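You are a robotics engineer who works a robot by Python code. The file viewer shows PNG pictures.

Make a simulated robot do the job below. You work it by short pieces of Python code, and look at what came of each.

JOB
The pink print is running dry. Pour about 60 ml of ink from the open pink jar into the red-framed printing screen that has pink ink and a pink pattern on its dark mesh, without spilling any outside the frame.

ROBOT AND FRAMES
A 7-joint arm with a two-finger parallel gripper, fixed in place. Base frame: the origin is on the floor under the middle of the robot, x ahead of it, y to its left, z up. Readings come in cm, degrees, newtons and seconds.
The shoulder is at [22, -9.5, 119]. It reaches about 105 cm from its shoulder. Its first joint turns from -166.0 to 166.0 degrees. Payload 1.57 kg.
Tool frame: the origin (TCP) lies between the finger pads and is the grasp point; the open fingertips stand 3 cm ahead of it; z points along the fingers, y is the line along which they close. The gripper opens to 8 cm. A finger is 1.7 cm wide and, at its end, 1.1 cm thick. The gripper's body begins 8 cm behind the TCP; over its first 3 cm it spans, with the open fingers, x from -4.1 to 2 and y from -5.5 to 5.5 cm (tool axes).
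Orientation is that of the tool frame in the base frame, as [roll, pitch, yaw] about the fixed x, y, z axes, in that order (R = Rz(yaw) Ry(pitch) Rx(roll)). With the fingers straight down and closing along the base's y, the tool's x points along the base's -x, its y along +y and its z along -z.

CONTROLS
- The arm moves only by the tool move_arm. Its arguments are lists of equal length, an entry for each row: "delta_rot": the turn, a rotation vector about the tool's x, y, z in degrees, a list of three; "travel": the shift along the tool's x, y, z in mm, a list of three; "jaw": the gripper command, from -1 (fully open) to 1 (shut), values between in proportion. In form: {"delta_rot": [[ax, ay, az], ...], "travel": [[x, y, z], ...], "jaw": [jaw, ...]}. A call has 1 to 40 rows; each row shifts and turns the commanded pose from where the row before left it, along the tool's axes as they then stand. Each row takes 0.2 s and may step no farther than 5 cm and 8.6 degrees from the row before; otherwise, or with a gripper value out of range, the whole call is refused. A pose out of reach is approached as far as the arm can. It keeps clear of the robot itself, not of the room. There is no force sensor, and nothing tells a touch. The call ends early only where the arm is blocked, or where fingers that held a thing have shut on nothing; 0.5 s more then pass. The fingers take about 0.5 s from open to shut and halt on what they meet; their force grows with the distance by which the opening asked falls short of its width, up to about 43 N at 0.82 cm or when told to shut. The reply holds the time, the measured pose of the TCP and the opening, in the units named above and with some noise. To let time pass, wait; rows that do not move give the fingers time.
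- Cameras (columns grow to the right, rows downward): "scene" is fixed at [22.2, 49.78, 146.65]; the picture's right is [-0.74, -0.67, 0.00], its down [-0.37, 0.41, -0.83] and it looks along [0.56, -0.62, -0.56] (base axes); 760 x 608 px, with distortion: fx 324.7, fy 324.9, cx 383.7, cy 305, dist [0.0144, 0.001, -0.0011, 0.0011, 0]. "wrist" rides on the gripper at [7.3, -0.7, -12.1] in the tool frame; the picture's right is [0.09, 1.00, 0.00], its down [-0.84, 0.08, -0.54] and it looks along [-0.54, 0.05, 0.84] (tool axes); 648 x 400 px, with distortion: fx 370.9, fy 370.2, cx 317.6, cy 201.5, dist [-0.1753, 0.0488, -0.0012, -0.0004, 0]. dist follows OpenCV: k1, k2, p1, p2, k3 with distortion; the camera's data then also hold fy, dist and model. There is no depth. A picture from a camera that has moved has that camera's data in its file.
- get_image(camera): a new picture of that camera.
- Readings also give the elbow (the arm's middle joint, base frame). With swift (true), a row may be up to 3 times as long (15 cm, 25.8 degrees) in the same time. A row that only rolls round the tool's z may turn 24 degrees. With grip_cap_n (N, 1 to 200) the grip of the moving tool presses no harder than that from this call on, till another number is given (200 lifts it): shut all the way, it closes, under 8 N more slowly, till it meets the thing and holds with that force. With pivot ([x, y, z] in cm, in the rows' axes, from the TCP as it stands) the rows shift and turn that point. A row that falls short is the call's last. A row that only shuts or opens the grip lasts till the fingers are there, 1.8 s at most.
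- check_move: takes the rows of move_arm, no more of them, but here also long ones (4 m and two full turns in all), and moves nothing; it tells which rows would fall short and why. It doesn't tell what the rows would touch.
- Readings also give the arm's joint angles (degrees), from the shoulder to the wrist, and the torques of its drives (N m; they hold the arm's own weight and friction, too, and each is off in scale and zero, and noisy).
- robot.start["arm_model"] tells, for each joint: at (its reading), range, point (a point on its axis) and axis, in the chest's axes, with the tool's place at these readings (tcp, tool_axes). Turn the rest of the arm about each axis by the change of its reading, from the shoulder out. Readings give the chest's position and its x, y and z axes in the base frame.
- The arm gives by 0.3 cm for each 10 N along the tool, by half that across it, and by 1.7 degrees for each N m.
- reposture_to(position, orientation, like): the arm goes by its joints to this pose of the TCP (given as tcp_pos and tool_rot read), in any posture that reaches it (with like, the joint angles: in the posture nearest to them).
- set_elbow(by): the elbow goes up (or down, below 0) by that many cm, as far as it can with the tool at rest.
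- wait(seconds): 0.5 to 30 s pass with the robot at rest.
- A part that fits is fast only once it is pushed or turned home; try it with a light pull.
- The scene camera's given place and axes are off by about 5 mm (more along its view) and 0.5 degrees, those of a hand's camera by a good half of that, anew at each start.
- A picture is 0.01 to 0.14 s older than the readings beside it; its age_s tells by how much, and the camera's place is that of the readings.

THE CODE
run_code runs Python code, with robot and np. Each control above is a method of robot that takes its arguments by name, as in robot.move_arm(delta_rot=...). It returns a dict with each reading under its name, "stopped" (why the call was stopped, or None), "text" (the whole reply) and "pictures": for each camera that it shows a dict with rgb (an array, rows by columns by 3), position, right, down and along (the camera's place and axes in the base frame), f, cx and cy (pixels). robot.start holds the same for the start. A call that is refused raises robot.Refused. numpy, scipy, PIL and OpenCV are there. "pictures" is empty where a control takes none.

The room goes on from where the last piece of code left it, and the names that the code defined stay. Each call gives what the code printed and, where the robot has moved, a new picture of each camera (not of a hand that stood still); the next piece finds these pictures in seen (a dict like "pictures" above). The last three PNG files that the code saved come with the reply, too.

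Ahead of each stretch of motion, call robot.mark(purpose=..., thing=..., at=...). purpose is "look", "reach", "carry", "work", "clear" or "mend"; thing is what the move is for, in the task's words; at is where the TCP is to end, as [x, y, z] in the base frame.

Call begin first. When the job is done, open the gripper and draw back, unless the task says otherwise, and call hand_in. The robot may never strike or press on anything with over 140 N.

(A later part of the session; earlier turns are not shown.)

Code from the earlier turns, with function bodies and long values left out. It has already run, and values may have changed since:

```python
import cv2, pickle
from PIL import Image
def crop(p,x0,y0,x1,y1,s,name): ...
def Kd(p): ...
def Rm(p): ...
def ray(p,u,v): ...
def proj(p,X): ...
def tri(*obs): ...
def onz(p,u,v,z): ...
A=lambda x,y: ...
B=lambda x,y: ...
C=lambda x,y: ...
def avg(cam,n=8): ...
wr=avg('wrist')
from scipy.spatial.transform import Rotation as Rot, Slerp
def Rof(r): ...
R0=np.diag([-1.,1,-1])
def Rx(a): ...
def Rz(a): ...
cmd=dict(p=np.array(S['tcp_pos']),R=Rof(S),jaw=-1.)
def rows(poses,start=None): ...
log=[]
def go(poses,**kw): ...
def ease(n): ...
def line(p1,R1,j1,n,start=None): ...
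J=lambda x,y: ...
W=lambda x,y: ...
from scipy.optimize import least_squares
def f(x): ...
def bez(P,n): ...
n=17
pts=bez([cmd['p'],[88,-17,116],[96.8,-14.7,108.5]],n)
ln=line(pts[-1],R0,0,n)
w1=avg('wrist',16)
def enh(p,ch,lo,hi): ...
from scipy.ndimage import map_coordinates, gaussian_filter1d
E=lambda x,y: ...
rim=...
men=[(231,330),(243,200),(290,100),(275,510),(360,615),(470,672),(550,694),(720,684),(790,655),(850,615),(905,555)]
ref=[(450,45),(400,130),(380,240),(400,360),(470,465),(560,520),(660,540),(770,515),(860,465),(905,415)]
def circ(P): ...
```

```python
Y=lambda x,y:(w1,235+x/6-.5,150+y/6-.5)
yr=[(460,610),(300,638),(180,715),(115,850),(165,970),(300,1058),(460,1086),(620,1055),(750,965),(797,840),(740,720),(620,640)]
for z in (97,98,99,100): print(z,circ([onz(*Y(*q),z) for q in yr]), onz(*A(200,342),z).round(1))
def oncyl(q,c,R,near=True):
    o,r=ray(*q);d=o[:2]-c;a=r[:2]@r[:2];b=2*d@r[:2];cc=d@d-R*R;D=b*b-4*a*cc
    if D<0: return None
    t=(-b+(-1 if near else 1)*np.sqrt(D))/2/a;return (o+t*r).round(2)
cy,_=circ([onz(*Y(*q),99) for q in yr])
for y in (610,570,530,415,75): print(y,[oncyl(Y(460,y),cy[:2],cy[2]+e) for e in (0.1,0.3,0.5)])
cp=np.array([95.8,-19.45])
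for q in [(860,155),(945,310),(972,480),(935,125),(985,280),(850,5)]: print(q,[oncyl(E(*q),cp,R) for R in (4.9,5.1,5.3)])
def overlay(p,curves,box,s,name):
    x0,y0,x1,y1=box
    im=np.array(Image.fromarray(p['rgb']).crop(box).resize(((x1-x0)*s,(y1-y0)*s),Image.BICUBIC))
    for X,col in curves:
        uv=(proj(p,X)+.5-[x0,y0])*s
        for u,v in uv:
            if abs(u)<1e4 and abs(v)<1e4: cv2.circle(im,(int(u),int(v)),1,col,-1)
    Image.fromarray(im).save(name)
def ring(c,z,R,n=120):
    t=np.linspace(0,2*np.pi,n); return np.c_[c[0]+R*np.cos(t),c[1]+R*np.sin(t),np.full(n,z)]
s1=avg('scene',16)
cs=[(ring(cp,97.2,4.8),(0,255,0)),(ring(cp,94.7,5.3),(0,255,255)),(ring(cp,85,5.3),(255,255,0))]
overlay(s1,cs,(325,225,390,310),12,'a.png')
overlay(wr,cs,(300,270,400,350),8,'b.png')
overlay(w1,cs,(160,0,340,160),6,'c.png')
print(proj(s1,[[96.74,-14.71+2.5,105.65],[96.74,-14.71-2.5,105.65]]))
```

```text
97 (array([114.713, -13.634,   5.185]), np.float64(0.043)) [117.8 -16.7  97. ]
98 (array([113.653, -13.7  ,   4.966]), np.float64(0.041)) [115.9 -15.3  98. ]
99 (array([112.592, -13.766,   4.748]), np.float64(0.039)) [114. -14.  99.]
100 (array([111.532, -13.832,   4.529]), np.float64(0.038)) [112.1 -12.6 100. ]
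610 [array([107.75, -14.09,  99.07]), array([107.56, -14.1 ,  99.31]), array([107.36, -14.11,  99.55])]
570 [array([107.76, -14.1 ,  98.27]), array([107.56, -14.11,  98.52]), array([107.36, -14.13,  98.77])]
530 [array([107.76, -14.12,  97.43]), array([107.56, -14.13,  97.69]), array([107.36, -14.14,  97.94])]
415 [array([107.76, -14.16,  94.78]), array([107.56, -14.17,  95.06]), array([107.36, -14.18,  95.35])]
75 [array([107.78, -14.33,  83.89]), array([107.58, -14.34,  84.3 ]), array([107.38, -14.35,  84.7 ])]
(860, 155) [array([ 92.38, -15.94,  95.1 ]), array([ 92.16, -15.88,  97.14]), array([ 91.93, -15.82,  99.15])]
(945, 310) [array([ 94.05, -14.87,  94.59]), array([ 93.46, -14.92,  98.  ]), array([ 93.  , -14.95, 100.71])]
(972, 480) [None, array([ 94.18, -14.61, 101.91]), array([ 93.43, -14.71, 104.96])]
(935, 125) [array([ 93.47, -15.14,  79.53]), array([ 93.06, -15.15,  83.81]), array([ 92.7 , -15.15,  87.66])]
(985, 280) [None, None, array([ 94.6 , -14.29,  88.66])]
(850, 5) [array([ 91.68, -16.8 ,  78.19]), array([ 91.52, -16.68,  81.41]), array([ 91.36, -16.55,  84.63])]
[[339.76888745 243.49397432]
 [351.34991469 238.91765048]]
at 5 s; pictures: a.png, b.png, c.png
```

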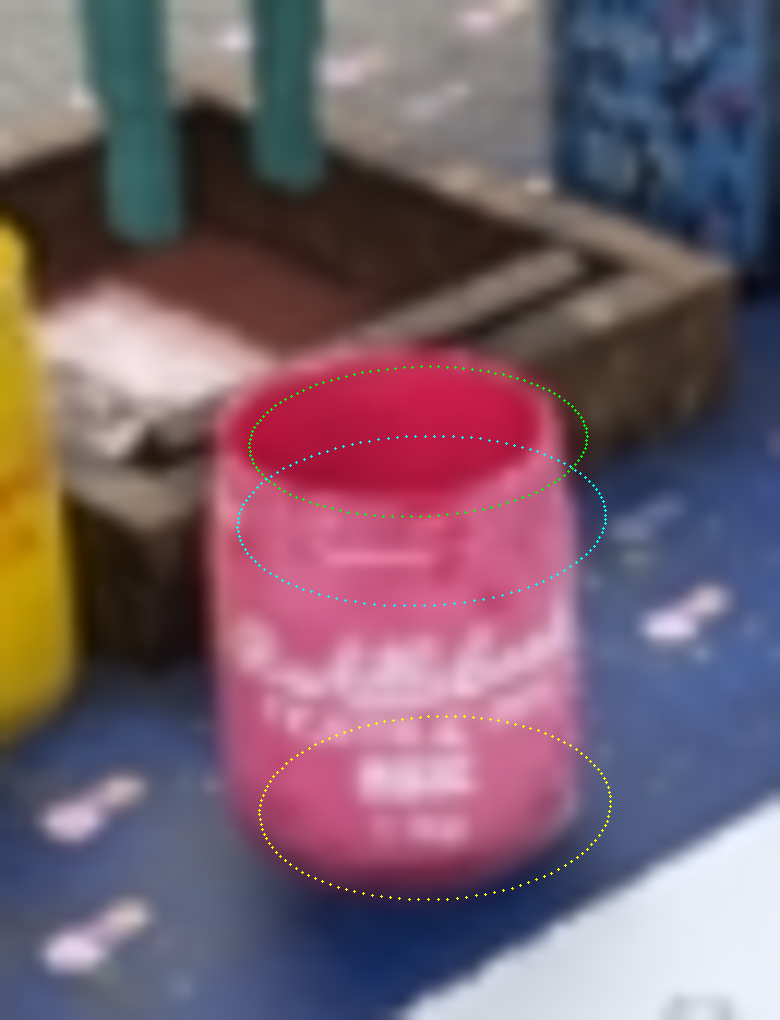

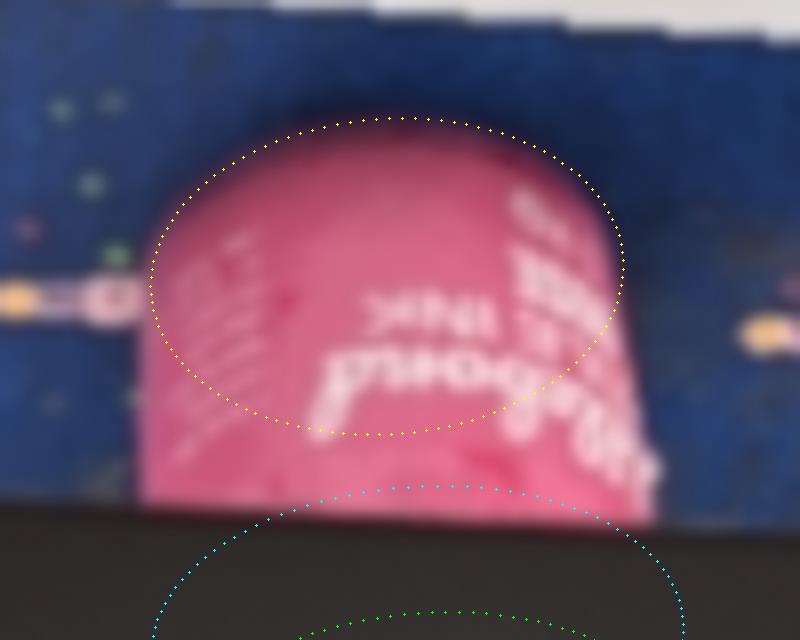

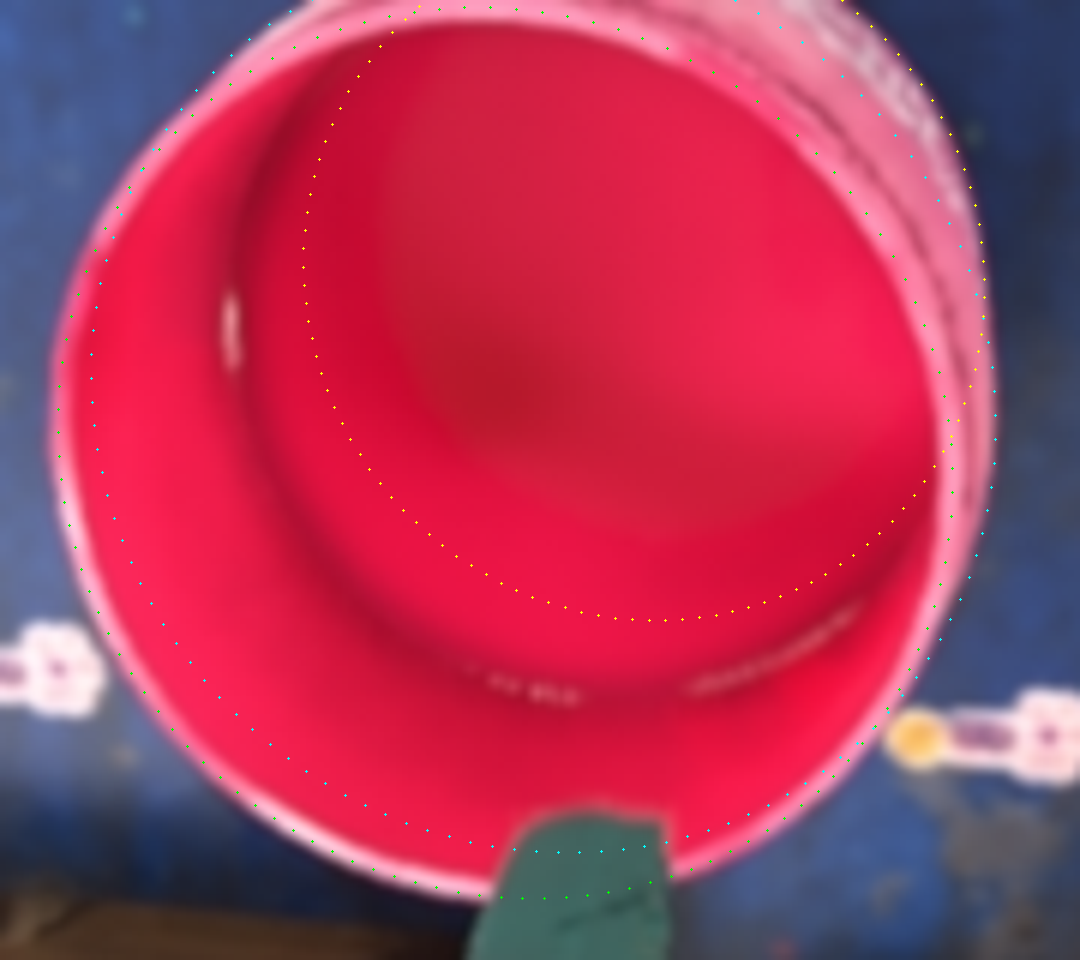

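```python
robot.mark(purpose='reach',thing='open pink jar',at=[95.7,-14.7,97.5])
r=go(line([95.8,-14.68,102.6],R0,0,5))
w2=avg('wrist',16); s2=avg('scene',16)
crop(w2,110,10,350,210,5,'a.png')
crop(enh(w2,1,0,60),110,10,350,210,5,'b.png')
crop(s2,325,225,390,310,12,'c.png')
```

```text
time_s: 6.2
tcp_pos: [95.65, -14.72, 102.74]
tool_rot: [-179.8, -0.4, 179.9]
opening: 4.01
joint angles: [5.9, 55.6, 3.9, 62.9, -24.0, 72.9, -22.0]
joint torques: [0.45, -36.55, 0.65, -14.09, 0.0, 0.08, 0.07]
elbow: [60.0, -13.28, 140.06]
joints allow a turn about the tool's z of: [270.0, -160.0]
chest position: [22.11, -0.12, 118.9]
chest axes: [[1.0, 0.0, -0.0012], [0.0, 1.0, 0.0007], [0.0012, -0.0007, 1.0]]
at 6 s; pictures: scene, wrist, a.png, b.png, c.png
```

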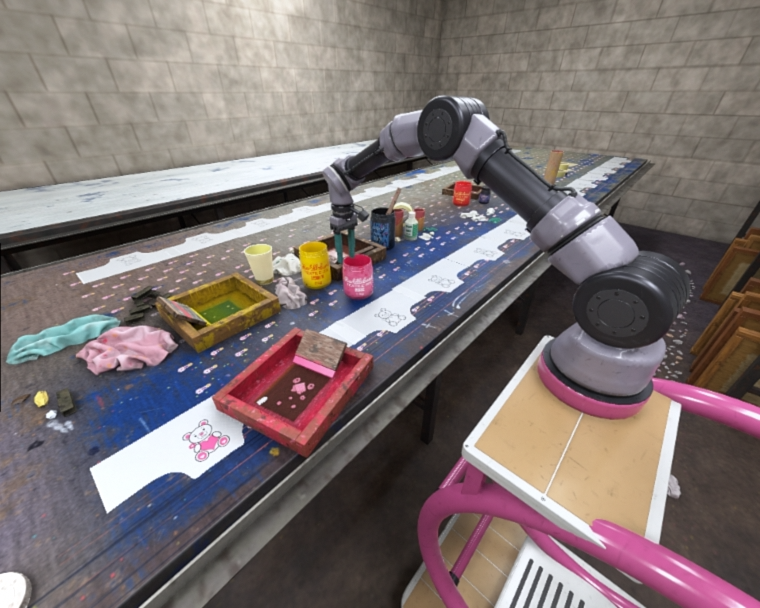

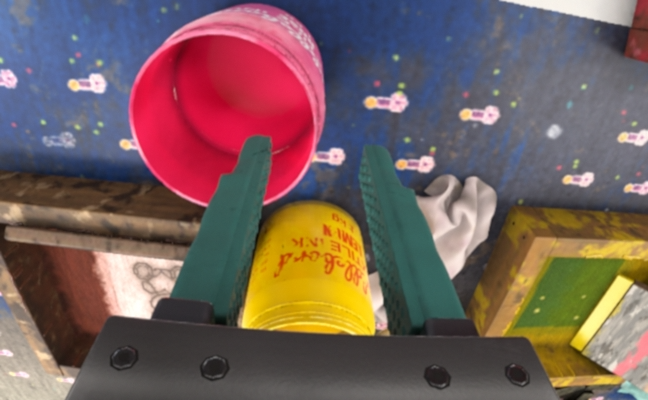

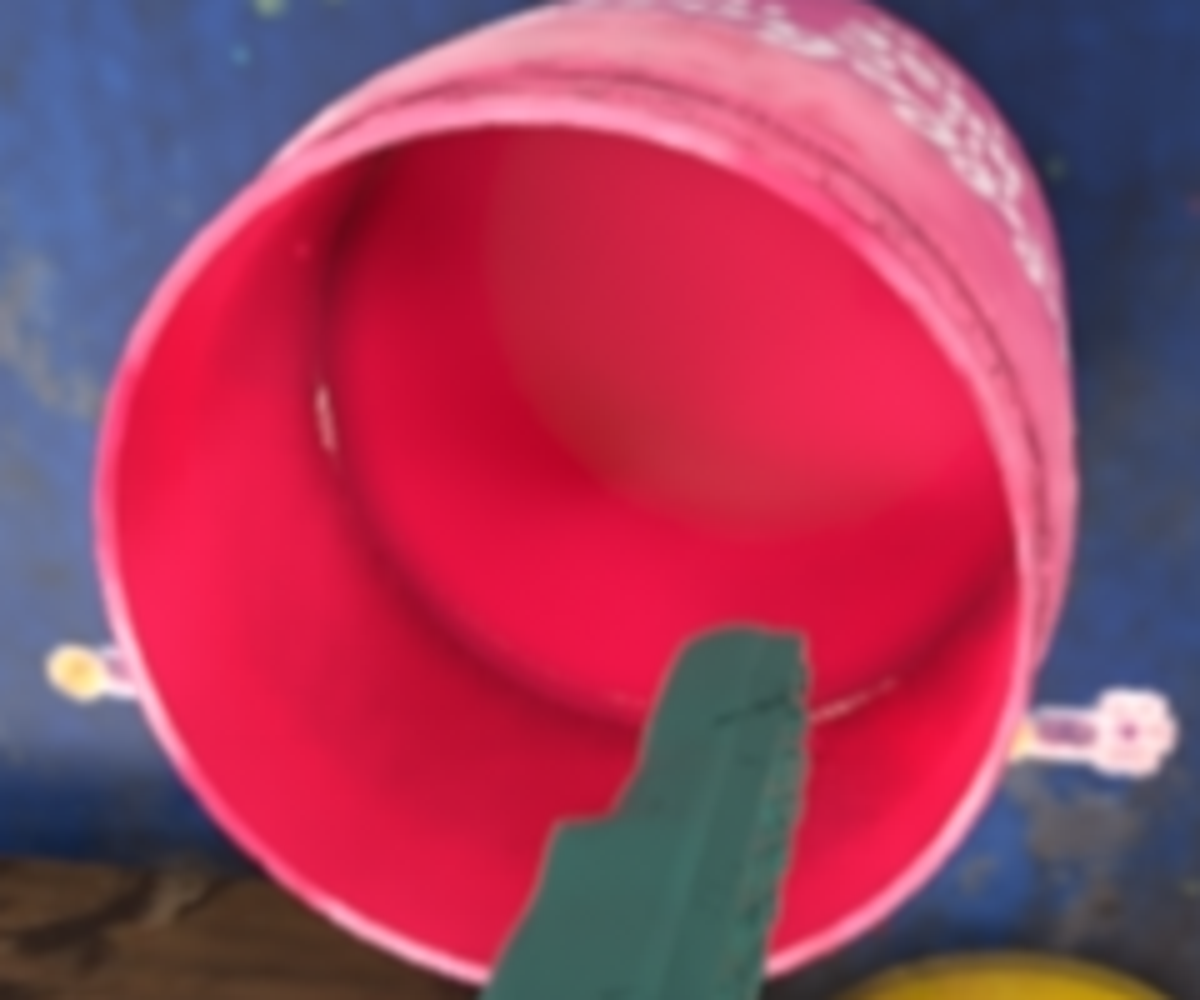

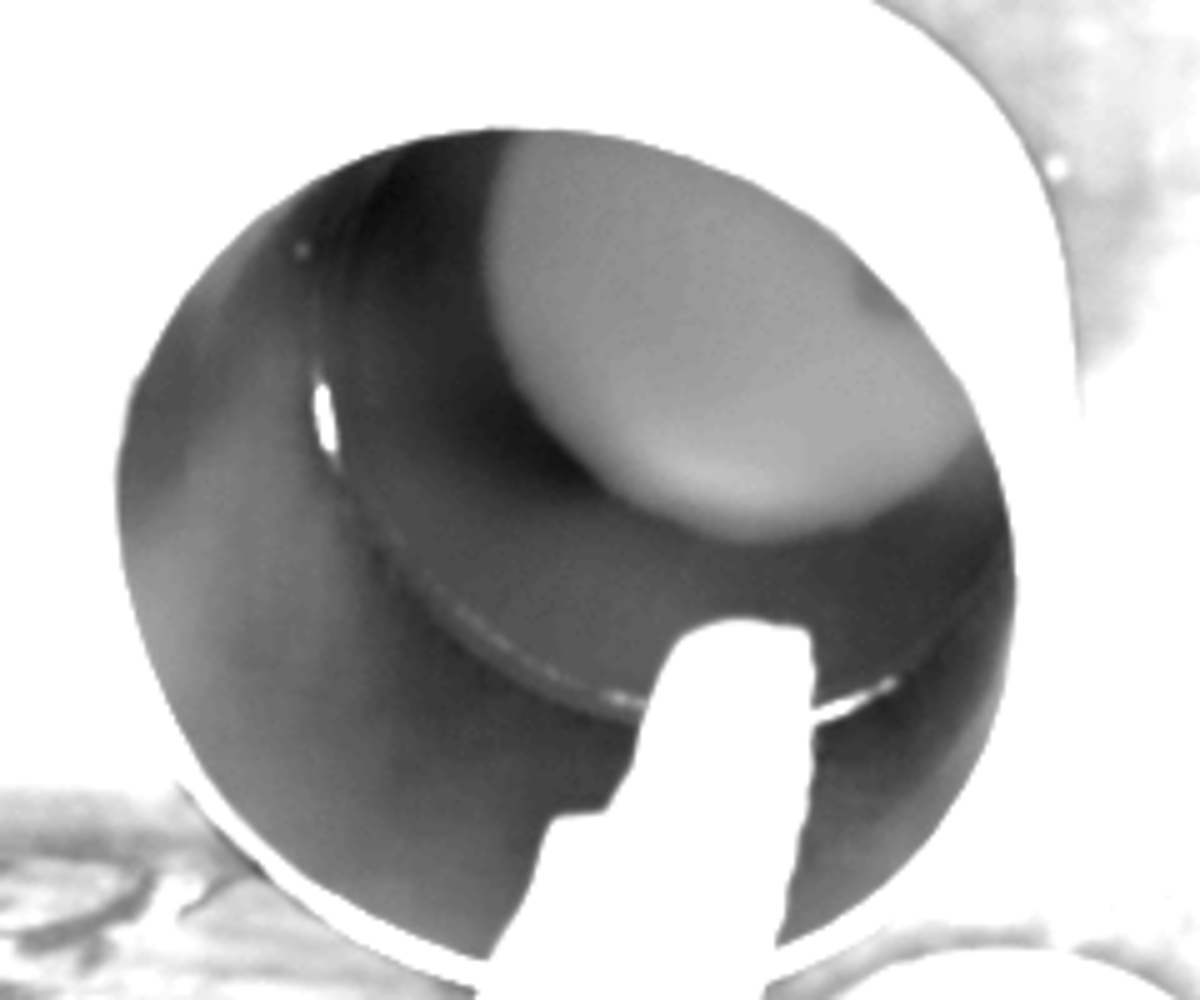

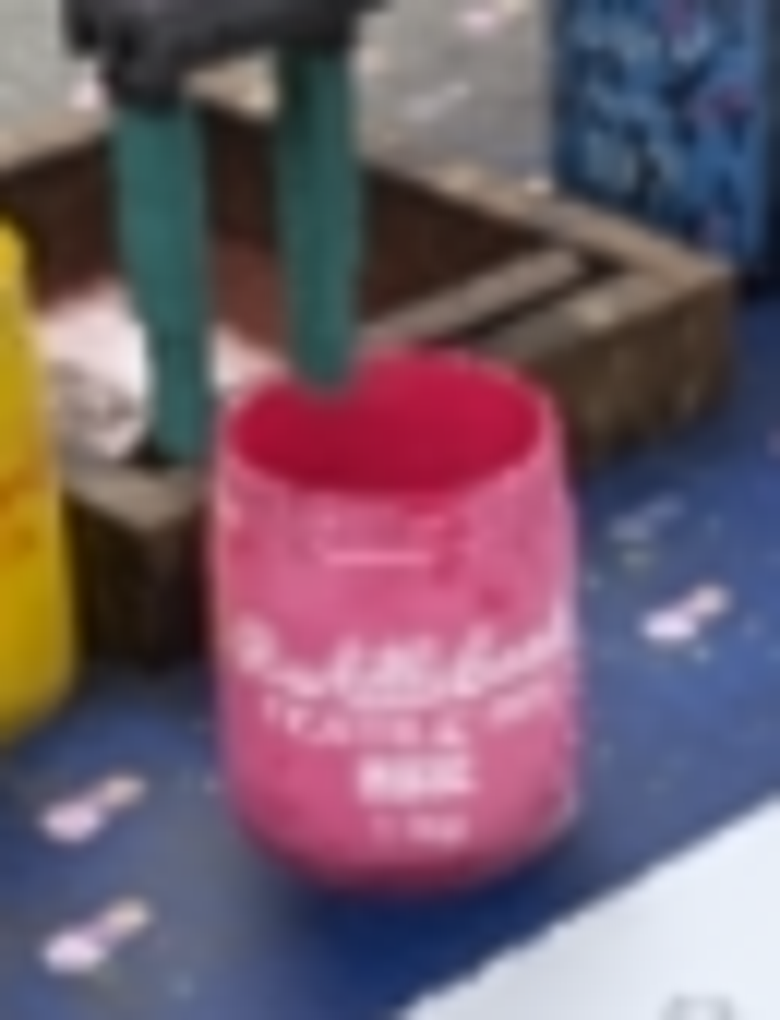

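```python
def samp(img,uv): return map_coordinates(img,[uv[:,1],uv[:,0]],order=3,mode='nearest')
def trace(p,c,z,R,img,mode,dr=0.3,angs=np.arange(0,360,3),ok=None):
    out=[]
    rr=np.linspace(R-dr,R+dr,121)
    for a in np.radians(angs):
        X=np.c_[c[0]+rr*np.cos(a),c[1]+rr*np.sin(a),np.full(len(rr),z)]
        uv=proj(p,X)
        if uv[:,1].min()<0: continue
        if ok is not None and not ok(uv): continue
        g=gaussian_filter1d(samp(img,uv),4,mode='nearest')
        sgn={'max':g,'min':-g,'up':np.gradient(g),'down':-np.gradient(g)}[mode]
        i=sgn.argmax()
        if 5<i<115: out.append(uv[i])
    return np.array(out)
def rcirc(p,uv,z):
    P=np.array([onz(p,u,v,z) for u,v in uv])[:,:2]
    s=least_squares(lambda x:np.linalg.norm(P-x[:2],axis=1)-x[2],[95.6,-19.3,5],loss='cauchy',f_scale=0.02); return s.x.round(3),round(float(np.median(abs(s.fun))),3),len(P)
def nofinger(p):
    from scipy.ndimage import binary_dilation
    a=p['rgb'].astype(int); m=binary_dilation((a[...,1]>a[...,0]+15)&(a[...,1]>a[...,2]-3),iterations=4)
    return lambda uv: not m[np.clip(uv[:,1].round().astype(int),0,399),np.clip(uv[:,0].round().astype(int),0,647)].any()
F=lambda x,y:(w2,110+x/5-.5,10+y/5-.5)
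rim2=[(104,500),(150,695),(260,860),(420,962),(860,925),(990,775),(1027,580),(965,360),(800,190),(540,113),(320,165),(150,335)]
c2,_=circ([onz(*F(*q),98) for q in rim2]); print(c2)
G1=w1['rgb'][...,1].astype(float);G2=w2['rgb'][...,1].astype(float)
e1=trace(w1,(95.59,-19.31),98,4.55,G1,'up',0.2,ok=nofinger(w1)); e2=trace(w2,c2[:2],98,c2[2]-.08,G2,'up',0.2,ok=nofinger(w2))
for z in (97,97.5,98,98.5): print(z,rcirc(w1,e1,z),rcirc(w2,e2,z))
men2=[(370,165),(325,260),(322,400),(331,445),(385,560),(470,645),(560,695),(825,717),(885,687),(960,630)]
ref2=[(512,140),(484,250),(520,385),(600,483),(680,525),(760,543),(860,523),(930,480),(975,440)]
for z in (90,90.5,91,91.5): print('men',z,circ([onz(*E(*q),z) for q in men]),circ([onz(*F(*q),z) for q in men2]))
for z in (82,83,84): print('ref',z,circ([onz(*E(*q),z) for q in ref]),circ([onz(*F(*q),z) for q in ref2]))
print(tri(E(1048,736),F(1128,732)),tri(E(975,133),F(1056,166)))
r=log[-1];T=np.array(r['tcp_pos']);Rr=Rof(r)
print(proj(w2,[T+Rr@np.array([x,y,3]) for y in(-2,2) for x in (.85,-.85)]))
crop(w2,220,120,420,220,6,'a.png')
```

```text
[ 95.468 -19.332   4.6  ]
97 (array([ 95.816, -19.473,   4.694]), 0.005, 103) (array([ 95.828, -19.578,   4.747]), 0.008, 105)
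97.5 (array([ 95.684, -19.382,   4.595]), 0.005, 103) (array([ 95.624, -19.457,   4.614]), 0.008, 105)
98 (array([ 95.553, -19.292,   4.496]), 0.005, 103) (array([ 95.42 , -19.336,   4.482]), 0.008, 105)
98.5 (array([ 95.421, -19.202,   4.397]), 0.005, 103) (array([ 95.215, -19.215,   4.349]), 0.008, 105)
men 90 (array([ 95.735, -19.491,   5.035]), np.float64(0.052)) (array([ 95.531, -19.467,   5.079]), np.float64(0.037))
men 90.5 (array([ 95.634, -19.421,   4.953]), np.float64(0.051)) (array([ 95.39 , -19.382,   4.977]), np.float64(0.036))
men 91 (array([ 95.534, -19.351,   4.871]), np.float64(0.05)) (array([ 95.249, -19.298,   4.875]), np.float64(0.036))
men 91.5 (array([ 95.434, -19.281,   4.789]), np.float64(0.049)) (array([ 95.109, -19.213,   4.772]), np.float64(0.035))
ref 82 (array([ 95.814, -19.533,   4.772]), np.float64(0.056)) (array([ 95.727, -19.614,   4.742]), np.float64(0.035))
ref 83 (array([ 95.652, -19.421,   4.649]), np.float64(0.055)) (array([ 95.508, -19.481,   4.598]), np.float64(0.034))
ref 84 (array([ 95.491, -19.309,   4.526]), np.float64(0.053)) (array([ 95.289, -19.349,   4.453]), np.float64(0.033))
(array([103.06, -12.3 ,  83.55]), [0.01, 0.01]) (array([ 93.28, -14.53,  82.29]), [0.04, 0.04])
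[[271.05029594 134.69197267]
 [269.97217042 169.07865162]
 [361.98879953 142.34678954]
 [356.42297918 175.97242054]]
at 6 s; pictures: a.png
```

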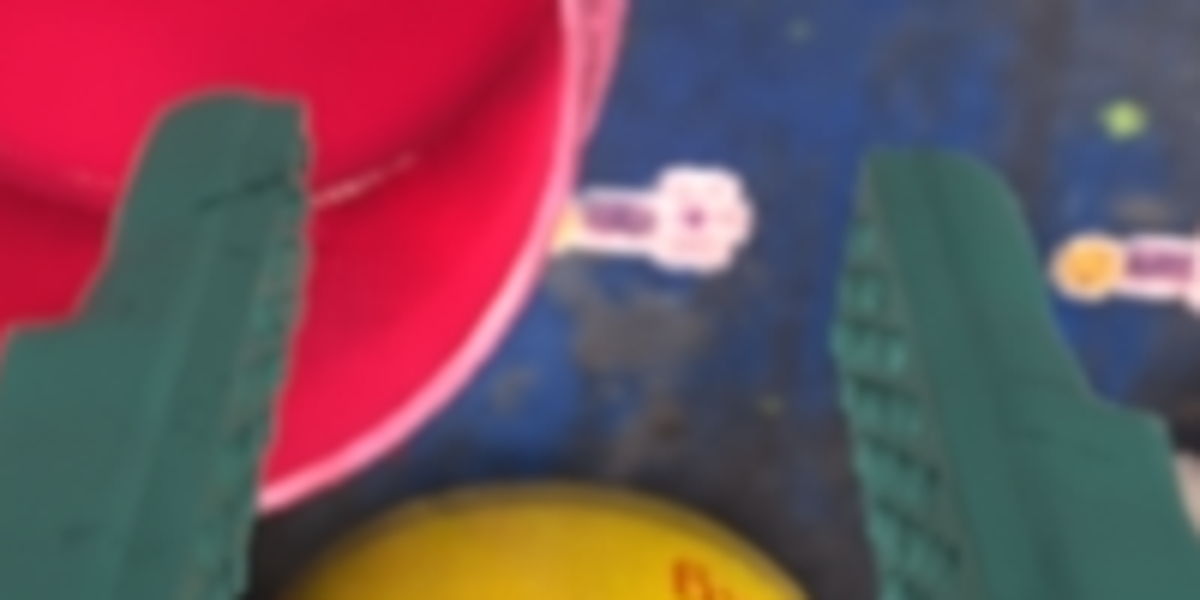

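```python
cj=np.array([95.50,-19.385])
a=w2['rgb'].astype(float); pk=a[...,0]-a[...,2]
for z in np.r_[np.arange(84,88,0.5),np.arange(88,93,1),np.arange(93,98,0.4)]:
    res=[]
    for lo,hi in((95,130),(130,200),(200,250)):
        t=np.radians(np.arange(lo,hi,1.)); best=0
        for R in np.arange(4,6,0.01):
            uv=proj(w2,np.c_[cj[0]+R*np.cos(t),cj[1]+R*np.sin(t),np.full(len(t),z)])
            if map_coordinates(pk,[uv[:,1],uv[:,0]],order=1).min()<25: break
            best=R
        res.append(round(best,2))
    print(round(z,1),res)
dl=[(340,128),(430,92),(520,75),(640,83),(760,128),(920,255),(995,370),(1035,470)]
for z in (95,95.5,96,96.5): print(z,circ([onz(*F(*q),z) for q in dl]))
crop(enh(w2,1,60,200),130,0,340,140,6,'a.png')
```

```text
84.0 [np.float64(4.18), np.float64(4.02), np.float64(5.12)]
84.5 [np.float64(4.22), np.float64(4.1), np.float64(5.13)]
85.0 [np.float64(4.28), np.float64(4.15), np.float64(5.13)]
85.5 [np.float64(4.34), np.float64(4.23), np.float64(5.12)]
86.0 [np.float64(4.38), np.float64(4.27), np.float64(5.11)]
86.5 [np.float64(4.43), np.float64(4.35), np.float64(5.1)]
87.0 [np.float64(4.47), np.float64(4.4), np.float64(5.09)]
87.5 [np.float64(4.53), np.float64(4.47), np.float64(5.09)]
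88.0 [np.float64(4.6), np.float64(4.53), np.float64(5.09)]
89.0 [np.float64(4.69), np.float64(4.66), np.float64(5.12)]
90.0 [np.float64(4.8), np.float64(4.79), np.float64(5.14)]
91.0 [np.float64(5.11), np.float64(4.9), np.float64(5.14)]
92.0 [np.float64(5.14), np.float64(5.03), np.float64(5.13)]
93.0 [np.float64(5.14), np.float64(5.13), np.float64(5.13)]
93.4 [np.float64(5.15), np.float64(5.14), np.float64(5.14)]
93.8 [np.float64(5.15), np.float64(5.14), np.float64(5.14)]
94.2 [np.float64(5.15), np.float64(5.14), np.float64(5.13)]
94.6 [np.float64(5.15), np.float64(5.14), np.float64(5.11)]
95.0 [np.float64(5.14), np.float64(5.13), np.float64(5.08)]
95.4 [np.float64(5.12), np.float64(5.13), np.float64(5.03)]
95.8 [np.float64(5.1), np.float64(5.12), np.float64(4.98)]
96.2 [np.float64(5.07), np.float64(5.1), np.float64(4.93)]
96.6 [np.float64(5.05), np.float64(5.09), np.float64(4.87)]
97.0 [np.float64(5.03), np.float64(5.08), np.float64(4.83)]
97.4 [np.float64(5.0), np.float64(5.07), np.float64(4.77)]
97.8 [np.float64(4.95), np.float64(5.03), np.float64(4.72)]
95 (array([ 96.151, -19.84 ,   5.247]), np.float64(0.028))
95.5 (array([ 95.959, -19.725,   5.115]), np.float64(0.027))
96 (array([ 95.767, -19.61 ,   4.983]), np.float64(0.026))
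96.5 (array([ 95.575, -19.494,   4.851]), np.float64(0.026))
at 6 s; pictures: a.png
```

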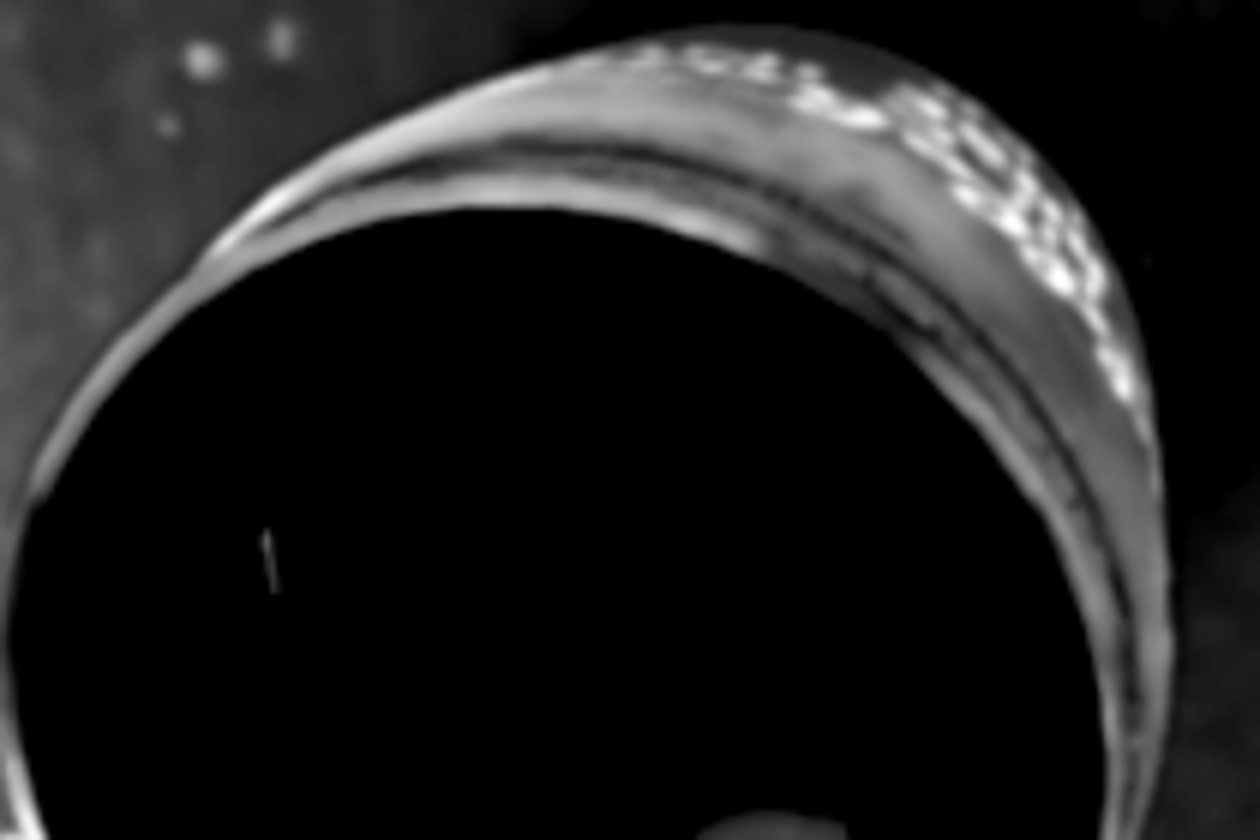

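```python
robot.mark(purpose='reach',thing='open pink jar',at=[95.55,-14.75,97.4])
Rg=Rx(4)@R0; pg=np.array([95.57,-14.73,97.35])
P=line(pg,Rg,0.3,5)
r=go(P+[(pg,Rg,1.0)])
w3=avg('wrist',16); s3=avg('scene',16)
crop(w3,40,30,360,300,4,'a.png')
crop(s3,325,225,390,310,12,'c.png')
```

```text
time_s: 8.4
tcp_pos: [95.49, -14.69, 97.56]
tool_rot: [175.3, 0.0, 180.0]
opening: 0.52
joint angles: [8.7, 59.1, 6.8, 64.6, -19.7, 66.7, -22.5]
joint torques: [2.04, -36.79, 0.1, -13.53, -0.34, -0.07, 0.07]
elbow: [60.98, -14.96, 137.65]
joints allow a turn about the tool's z of: [270.0, -170.0]
chest position: [22.11, -0.12, 118.9]
chest axes: [[1.0, 0.0, -0.0012], [0.0, 1.0, 0.0007], [0.0012, -0.0007, 1.0]]
at 8 s; pictures: scene, wrist, a.png, c.png
```

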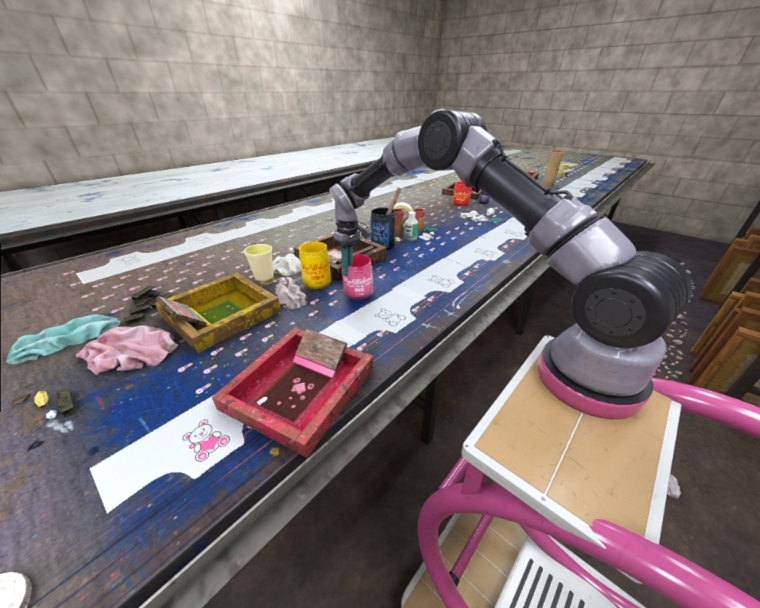

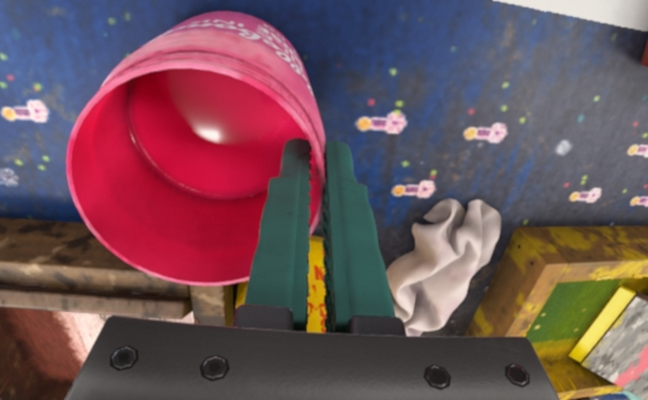

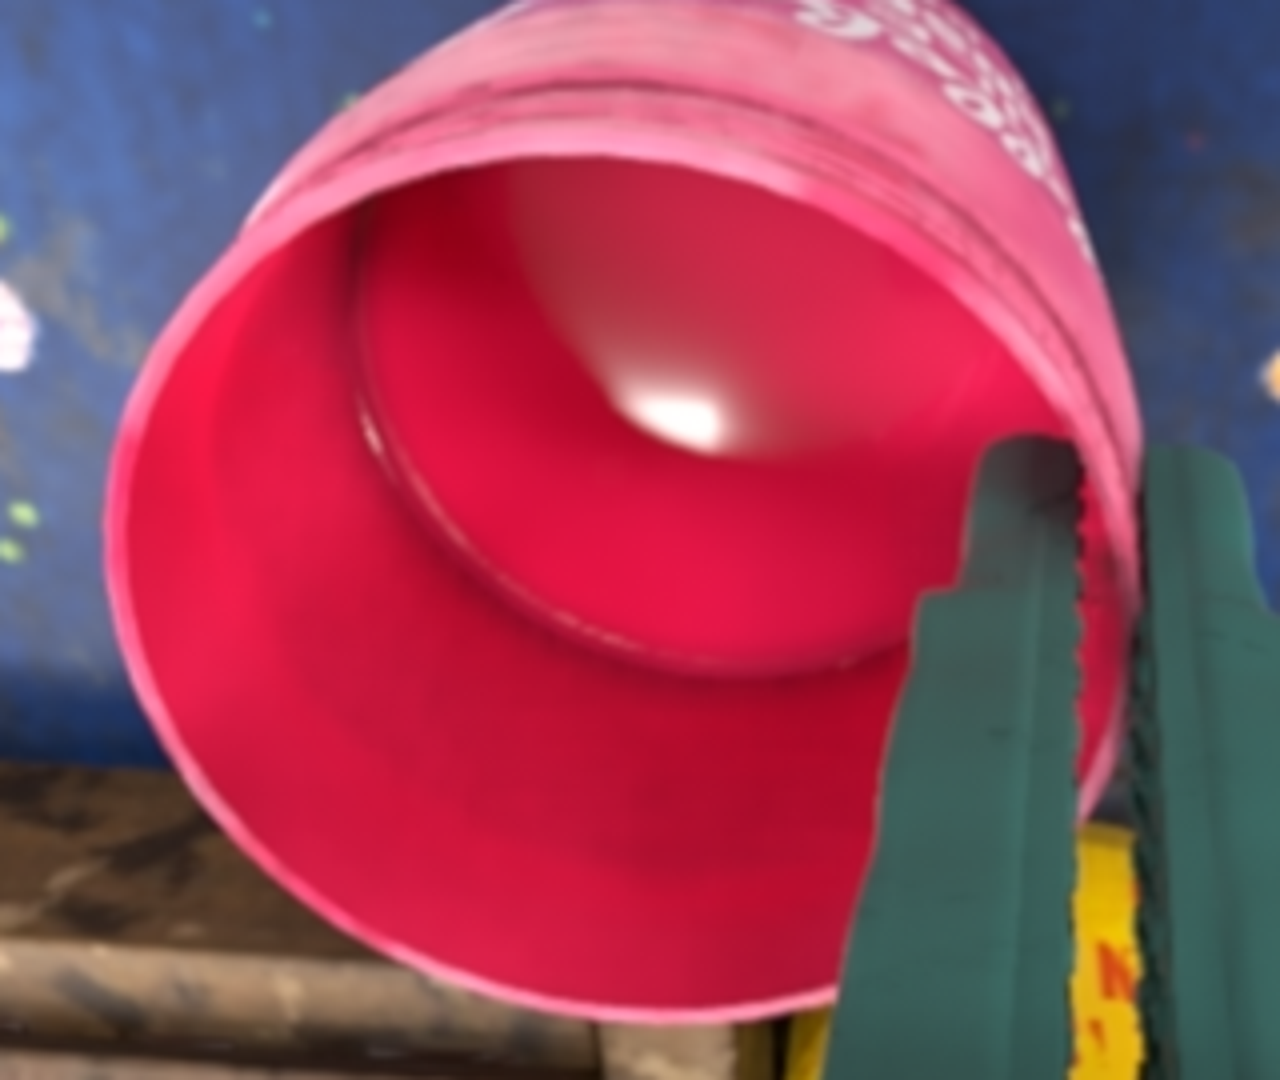

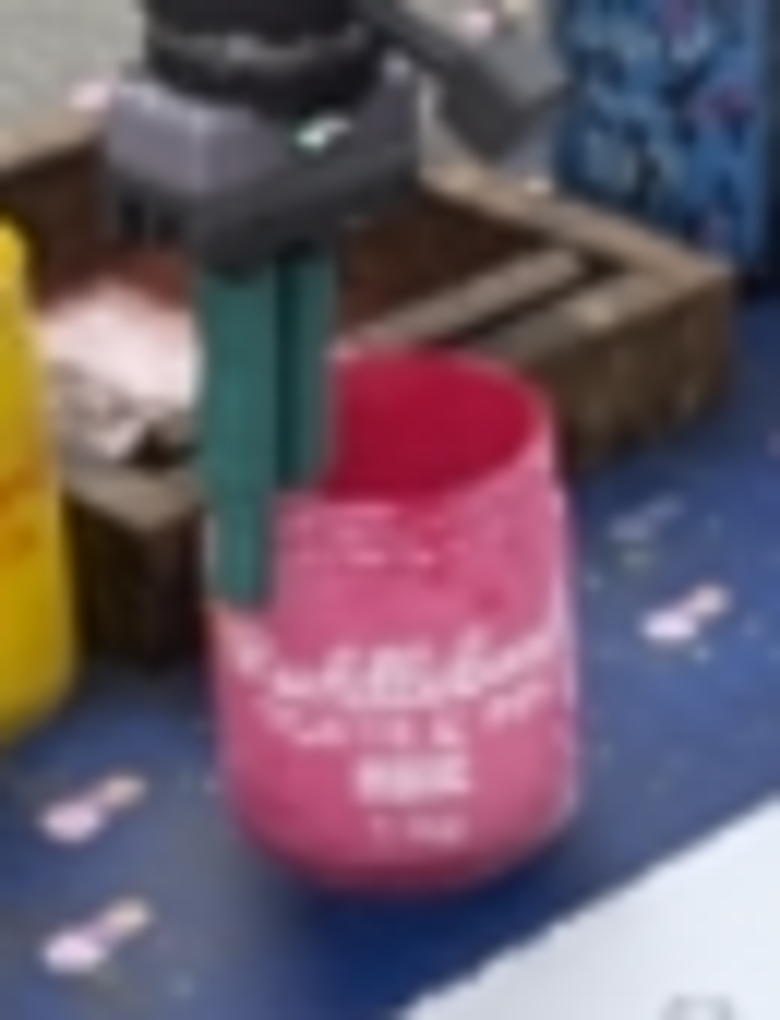

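```python
RR=4.55; RI=4.97
def rays(p,uv):
    K,d=Kd(p)
    n=cv2.undistortPointsIter(np.array(uv,float).reshape(-1,1,2),K,d,None,None,(3,100,1e-9))[:,0]
    r=np.c_[n,np.ones(len(n))]@Rm(p); return np.array(p['position'],float),r/np.linalg.norm(r,axis=1)[:,None]
def jaxes(x): return Rot.from_euler('yx',[x[4],x[3]],degrees=True).as_matrix()  # columns: ex, ey, axis
def scan(p,img,Xs,mode,ok=None,sig=4):
    out=[]
    for X in Xs:
        uv=proj(p,X)
        if uv[:,1].min()<0 or uv[:,0].min()<0: continue
        if ok is not None and not ok(uv): continue
        g=gaussian_filter1d(map_coordinates(img,[uv[:,1],uv[:,0]],order=1,mode='nearest'),sig,mode='nearest')
        sg={'max':g,'min':-g,'up':np.gradient(g),'down':-np.gradient(g)}[mode]; i=sg.argmax()
        if 4<i<len(g)-5: out.append(uv[i])
    return np.array(out)
def fitrim(p,x0,drs=(0.5,0.2)):
    G=np.minimum(p['rgb'][...,1].astype(float),200); ok=nofinger(p); x=np.array(x0,float)
    for dr in drs:
        M=jaxes(x); rr=np.linspace(RR-dr,RR+dr,101)[:,None]
        uv=scan(p,G,[x[:3]+rr*(M[:,0]*np.cos(a)+M[:,1]*np.sin(a)) for a in np.radians(np.arange(0,360,4))],'up',ok)
        o,r=rays(p,uv)
        def f(x):
            n=jaxes(x)[:,2]; t=((x[:3]-o)@n)/(r@n); return np.linalg.norm(o+t[:,None]*r-x[:3],axis=1)-RR
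        s=least_squares(f,x,loss='soft_l1',f_scale=0.03); s=least_squares(f,s.x,loss='cauchy',f_scale=0.015); x=s.x
    return x,float(np.median(abs(s.fun))),len(uv)
np.set_printoptions(precision=3,suppress=True)
for w in (w1,w2,w3): print(fitrim(w,[95.5,-19.35,97.8,0,0]))
x3=fitrim(w3,[95.5,-19.35,97.8,0,0])[0]
def carryx(x,pa,pb):
    T=Rm(pb).T@Rm(pa); c=pb['position']+T@(x[:3]-pa['position']); n=T@jaxes(x)[:,2]
    return np.array([*c,np.degrees(np.arctan2(-n[1],n[2])),np.degrees(np.arcsin(n[0]))])
robot.mark(purpose='carry',thing='open pink jar',at=[75.5,27,105])
r=go(line(pg+[-0.3,0.3,4.5],Rg,1,5))
w4=avg('wrist',12)
x4,e,n=fitrim(w4,carryx(x3,w3,w4),(0.9,0.4,0.2)); print(carryx(x3,w3,w4),x4,e,n)
crop(w4,40,10,360,300,4,'a.png')
```

```text
(array([ 95.627, -19.335,  97.725,  -0.521,   0.205]), 0.0056833726294649445, 78)
(array([ 95.529, -19.389,  97.728,  -0.601,   0.251]), 0.0068859747787408665, 79)
(array([ 95.557, -19.101,  97.854,  -1.861,   0.106]), 0.003810696486036491, 70)
time_s: 9.9
tcp_pos: [95.06, -14.43, 101.93]
tool_rot: [175.8, -0.1, 179.9]
opening: 0.49
joint angles: [8.2, 55.2, 6.3, 65.1, -20.8, 70.8, -23.4]
joint torques: [1.21, -40.36, 1.83, -15.59, 0.04, -0.07, 0.14]
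elbow: [59.8, -14.48, 140.47]
joints allow a turn about the tool's z of: [270.0, -160.0]
chest position: [22.12, -0.13, 118.89]
chest axes: [[1.0, 0.0, -0.0014], [0.0, 1.0, 0.0008], [0.0014, -0.0008, 1.0]]
[ 95.257 -18.798 102.485  -2.385   0.32 ] [ 95.254 -18.74  102.584  -3.644   0.307] 0.004504941086882042 68
at 10 s; pictures: scene, wrist, a.png
```

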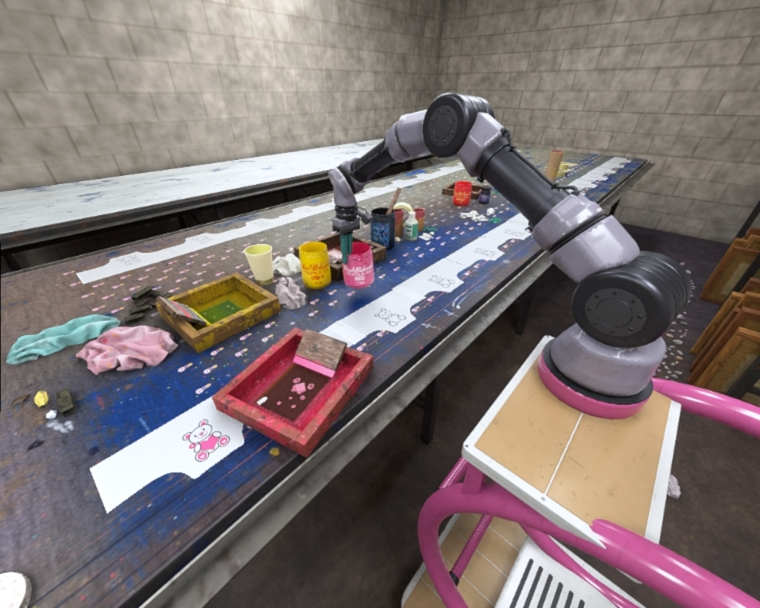

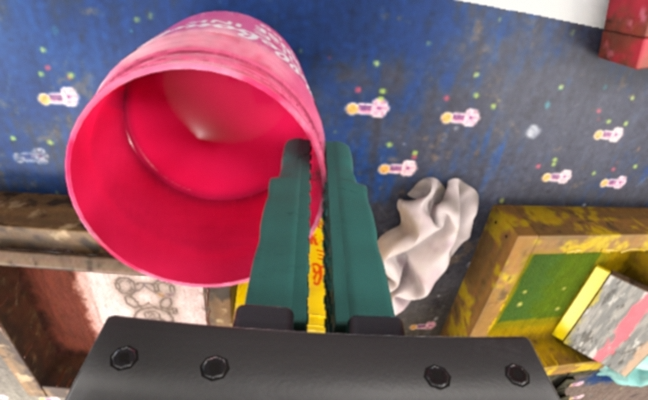

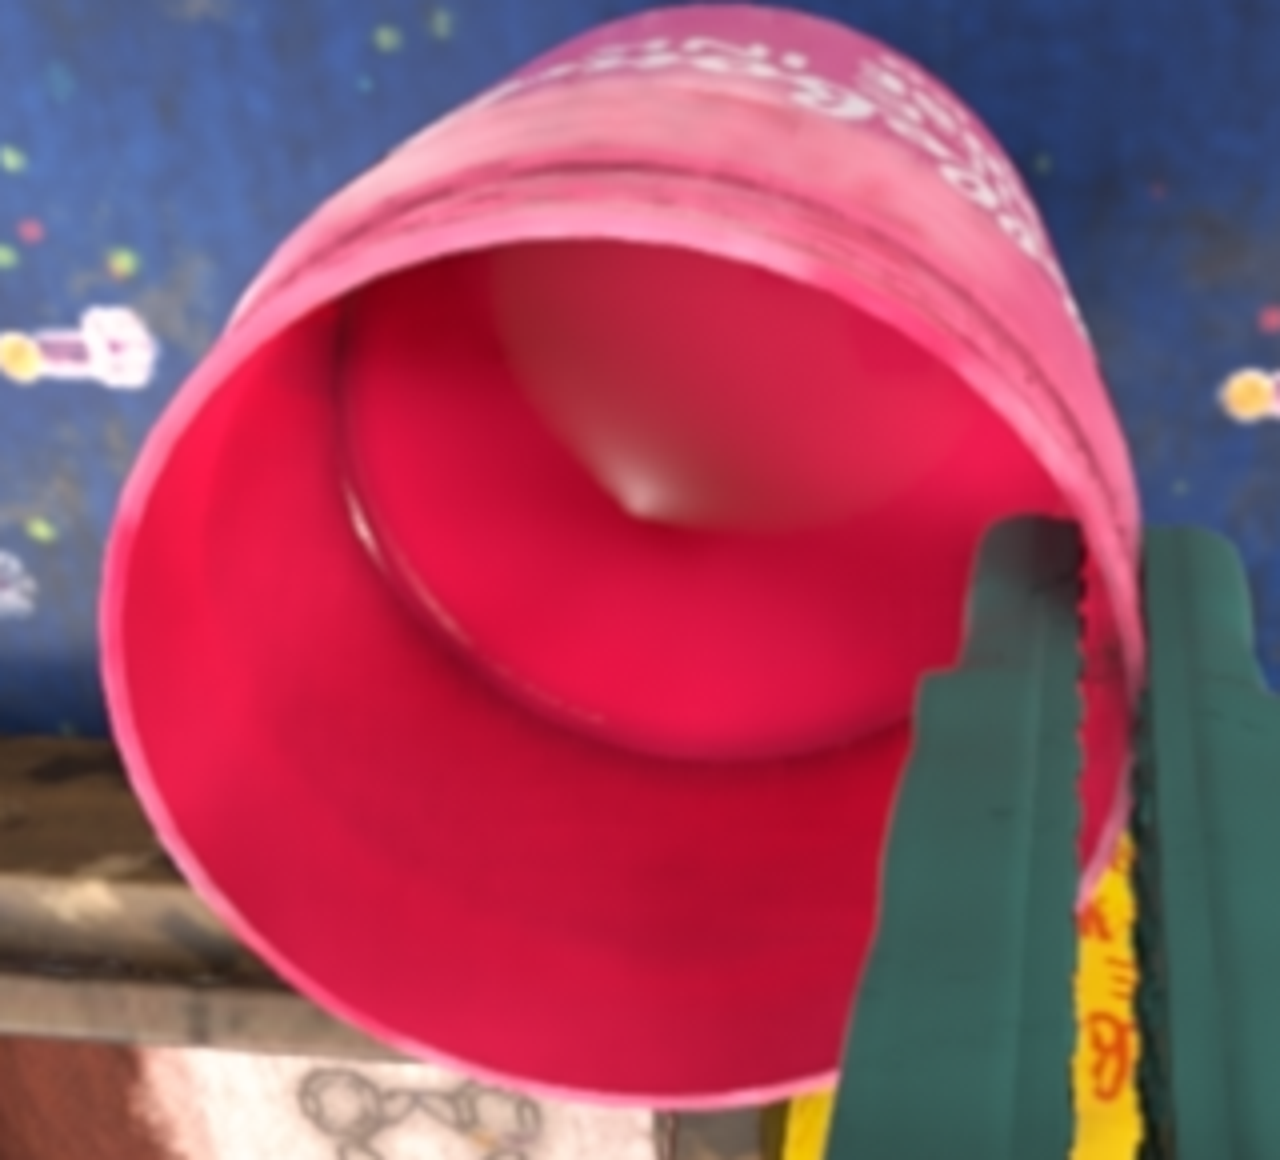

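```python
def prof(s): return np.interp(s,[0,1.6,2.0,2.8,3.3,3.7,12.2,12.8,13.2,13.45],[4.56,4.56,4.66,4.88,4.95,RI,RI,4.85,4.6,4.2])
ss=np.linspace(0,13.45,1346)
def vol(s0,th):
    R=prof(ss); t=np.tan(np.radians(max(abs(th),0.01))); u=np.clip((ss-s0)/t/R,-1,1)
    return float(np.trapezoid(R*R*(np.pi-np.arccos(u)+u*np.sqrt(1-u*u)),ss))
def cap(th): return vol(4.56*np.tan(np.radians(th)),th)
UP=Rot.from_euler('yx',[0.22,-0.55],degrees=True).as_matrix()[:,2]   # 'up' as the wrist camera's data see it
def wallpts(x,az,s0):
    M=jaxes(x); e=M[:,0]*np.cos(az)+M[:,1]*np.sin(az); k=(e@UP)/(M[:,2]@UP)
    sg=np.linspace(0,13.4,600); s=np.interp(s0,np.maximum.accumulate(sg-prof(sg)*k),sg)
    return x[:3]+prof(s)[:,None]*e-s[:,None]*M[:,2]
def unwrap(p,x,lo=6,hi=9.5,az=np.arange(-120,50,0.5)):
    s0=np.arange(lo,hi,0.01); cols=[]
    for a in np.radians(az):
        uv=proj(p,wallpts(x,a,s0)).astype(np.float32); cols.append(uv)
    m=np.array(cols).transpose(1,0,2)
    return cv2.remap(p['rgb'],np.ascontiguousarray(m[...,0]),np.ascontiguousarray(m[...,1]),cv2.INTER_CUBIC),s0,az
def showun(L,name,lo=6,hi=9.5):
    ims=[]
    for p,x in L:
        u,s0,az=unwrap(p,x,lo,hi); R_=u[...,0].astype(float); G_=u[...,1].astype(float)
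        a=np.clip(128+(R_-gaussian_filter1d(R_,40,axis=0))*7,0,255); b=np.clip(128+(G_-gaussian_filter1d(G_,40,axis=0))*10,0,255)
        im=np.hstack([u,np.dstack([a]*3),np.dstack([b]*3)]).astype(np.uint8).copy()
        for v in np.arange(lo,hi,0.5):
            y=int(round((v-lo)*100)); im[y,::6]=(0,255,0); cv2.putText(im,str(v),(0,y+10),0,0.4,(255,255,255))
        ims.append(im)
        d=R_-gaussian_filter1d(R_,30,axis=0)
        print('dark',[(int(az[i]+5),float(round(s0[20+d[20:-20,i:i+20].mean(1).argmin()],2))) for i in range(0,len(az)-19,20)])
    Image.fromarray(np.vstack(ims)).save(name)
x2=fitrim(w2,[95.5,-19.35,97.8,0,0])[0]
showun([(w2,x2),(w3,x3),(w4,x4)],'a.png')
print('V0',vol(7.3,0),[(t,round(cap(t))) for t in range(54,68)])
r=log[-1]; M=jaxes(x4)
lipT=Rof(r).T@(x4[:3]-4.62*M[:,1]-np.array(r['tcp_pos'])); print('lip in tool',lipT)
OFF=7.2
def pose(lip,th):
    R=Rx(th+OFF)@R0; return (np.array(lip,float)-R@lipT,R,1.0)
lip0=cmd['p']+cmd['R']@lipT; th0=4-OFF
n=26; L=bez([lip0,lip0+[-2,4,7.5],[77,18,110],[75.5,21,101.5]],n)
u=np.clip((np.arange(1,n+1)/n-0.42)/0.58,0,1); TH=th0+(42-th0)*u*u*(3-2*u)
for l,t in zip(L,TH):
    c=l+Rx(t)@np.array([0,-0.3,-13.6]); print(l.round(1),round(t,1),c.round(1))
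carry=[pose(l,t) for l,t in zip(L,TH)]
print(robot.check_move(**rows(carry+[pose([75.5,21,97.5],70)]))['text'])
```

```text
dark [(-115, 7.76), (-105, 7.74), (-95, 7.76), (-85, 7.88), (-75, 7.8), (-65, 7.52), (-55, 7.43), (-45, 7.29), (-35, 7.25), (-25, 7.19), (-15, 7.18), (-5, 7.14), (5, 7.79), (15, 8.21), (25, 7.73), (35, 7.72), (45, 7.29)]
dark [(-115, 7.5), (-105, 7.58), (-95, 7.53), (-85, 7.55), (-75, 7.59), (-65, 7.12), (-55, 7.17), (-45, 7.18), (-35, 7.16), (-25, 7.16), (-15, 7.17), (-5, 7.14), (5, 7.18), (15, 7.18), (25, 7.19), (35, 8.03), (45, 7.76)]
dark [(-115, 7.22), (-105, 7.44), (-95, 7.32), (-85, 7.41), (-75, 7.47), (-65, 6.97), (-55, 7.06), (-45, 7.13), (-35, 7.09), (-25, 7.13), (-15, 7.12), (-5, 7.19), (5, 7.24), (15, 7.29), (25, 7.3), (35, 7.31), (45, 7.78)]
V0 468.9633492919817 [(54, 542), (55, 524), (56, 506), (57, 487), (58, 468), (59, 449), (60, 430), (61, 411), (62, 393), (63, 374), (64, 356), (65, 338), (66, 320), (67, 303)]
lip in tool [-0.208 -8.827 -1.598]
[ 95.5 -23.3 102.9] -3.2 [ 95.5 -24.4  89.4]
[ 95.4 -23.1 103.2] -3.2 [ 95.4 -24.2  89.6]
[ 95.2 -22.8 103.6] -3.2 [ 95.2 -23.8  90.1]
[ 94.9 -22.2 104.2] -3.2 [ 94.9 -23.3  90.6]
[ 94.5 -21.3 104.8] -3.2 [ 94.5 -22.4  91.2]
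[ 93.9 -20.1 105.4] -3.2 [ 93.9 -21.1  91.9]
[ 93.2 -18.4 106.1] -3.2 [ 93.2 -19.5  92.5]
[ 92.2 -16.3 106.7] -3.2 [ 92.2 -17.4  93.1]
[ 91.1 -13.8 107.2] -3.2 [ 91.1 -14.9  93.7]
[ 89.8 -10.9 107.7] -3.2 [ 89.8 -12.   94.1]
[ 88.4  -7.7 108. ] -3.2 [88.4 -8.8 94.4]
[ 86.9  -4.3 108.2] -2.5 [86.9 -5.2 94.6]
[ 85.3  -0.8 108.2] -0.9 [85.3 -1.3 94.6]
[ 83.7   2.7 108. ] 1.7 [83.7  2.8 94.4]
[ 82.2   6.1 107.7] 4.9 [82.2  7.  94.1]
[ 80.8   9.2 107.3] 8.7 [80.8 11.  93.8]
[ 79.6  12.1 106.7] 12.9 [79.6 14.8 93.4]
[ 78.5  14.5 106. ] 17.3 [78.5 18.3 92.9]
[ 77.6  16.5 105.3] 21.8 [77.6 21.3 92.5]
[ 76.9  18.1 104.5] 26.2 [76.9 23.8 92.2]
[ 76.3  19.2 103.7] 30.4 [76.3 25.8 91.9]
[ 76.  20. 103.] 34.1 [76.  27.4 91.6]
[ 75.7  20.5 102.4] 37.3 [75.7 28.5 91.4]
[ 75.6  20.8 101.9] 39.8 [75.6 29.3 91.3]
[ 75.5  21.  101.6] 41.4 [75.5 29.7 91.2]
[ 75.5  21.  101.5] 42.0 [75.5 29.9 91.2]
every row is in reach
at 10 s; pictures: scene, wrist, a.png
```

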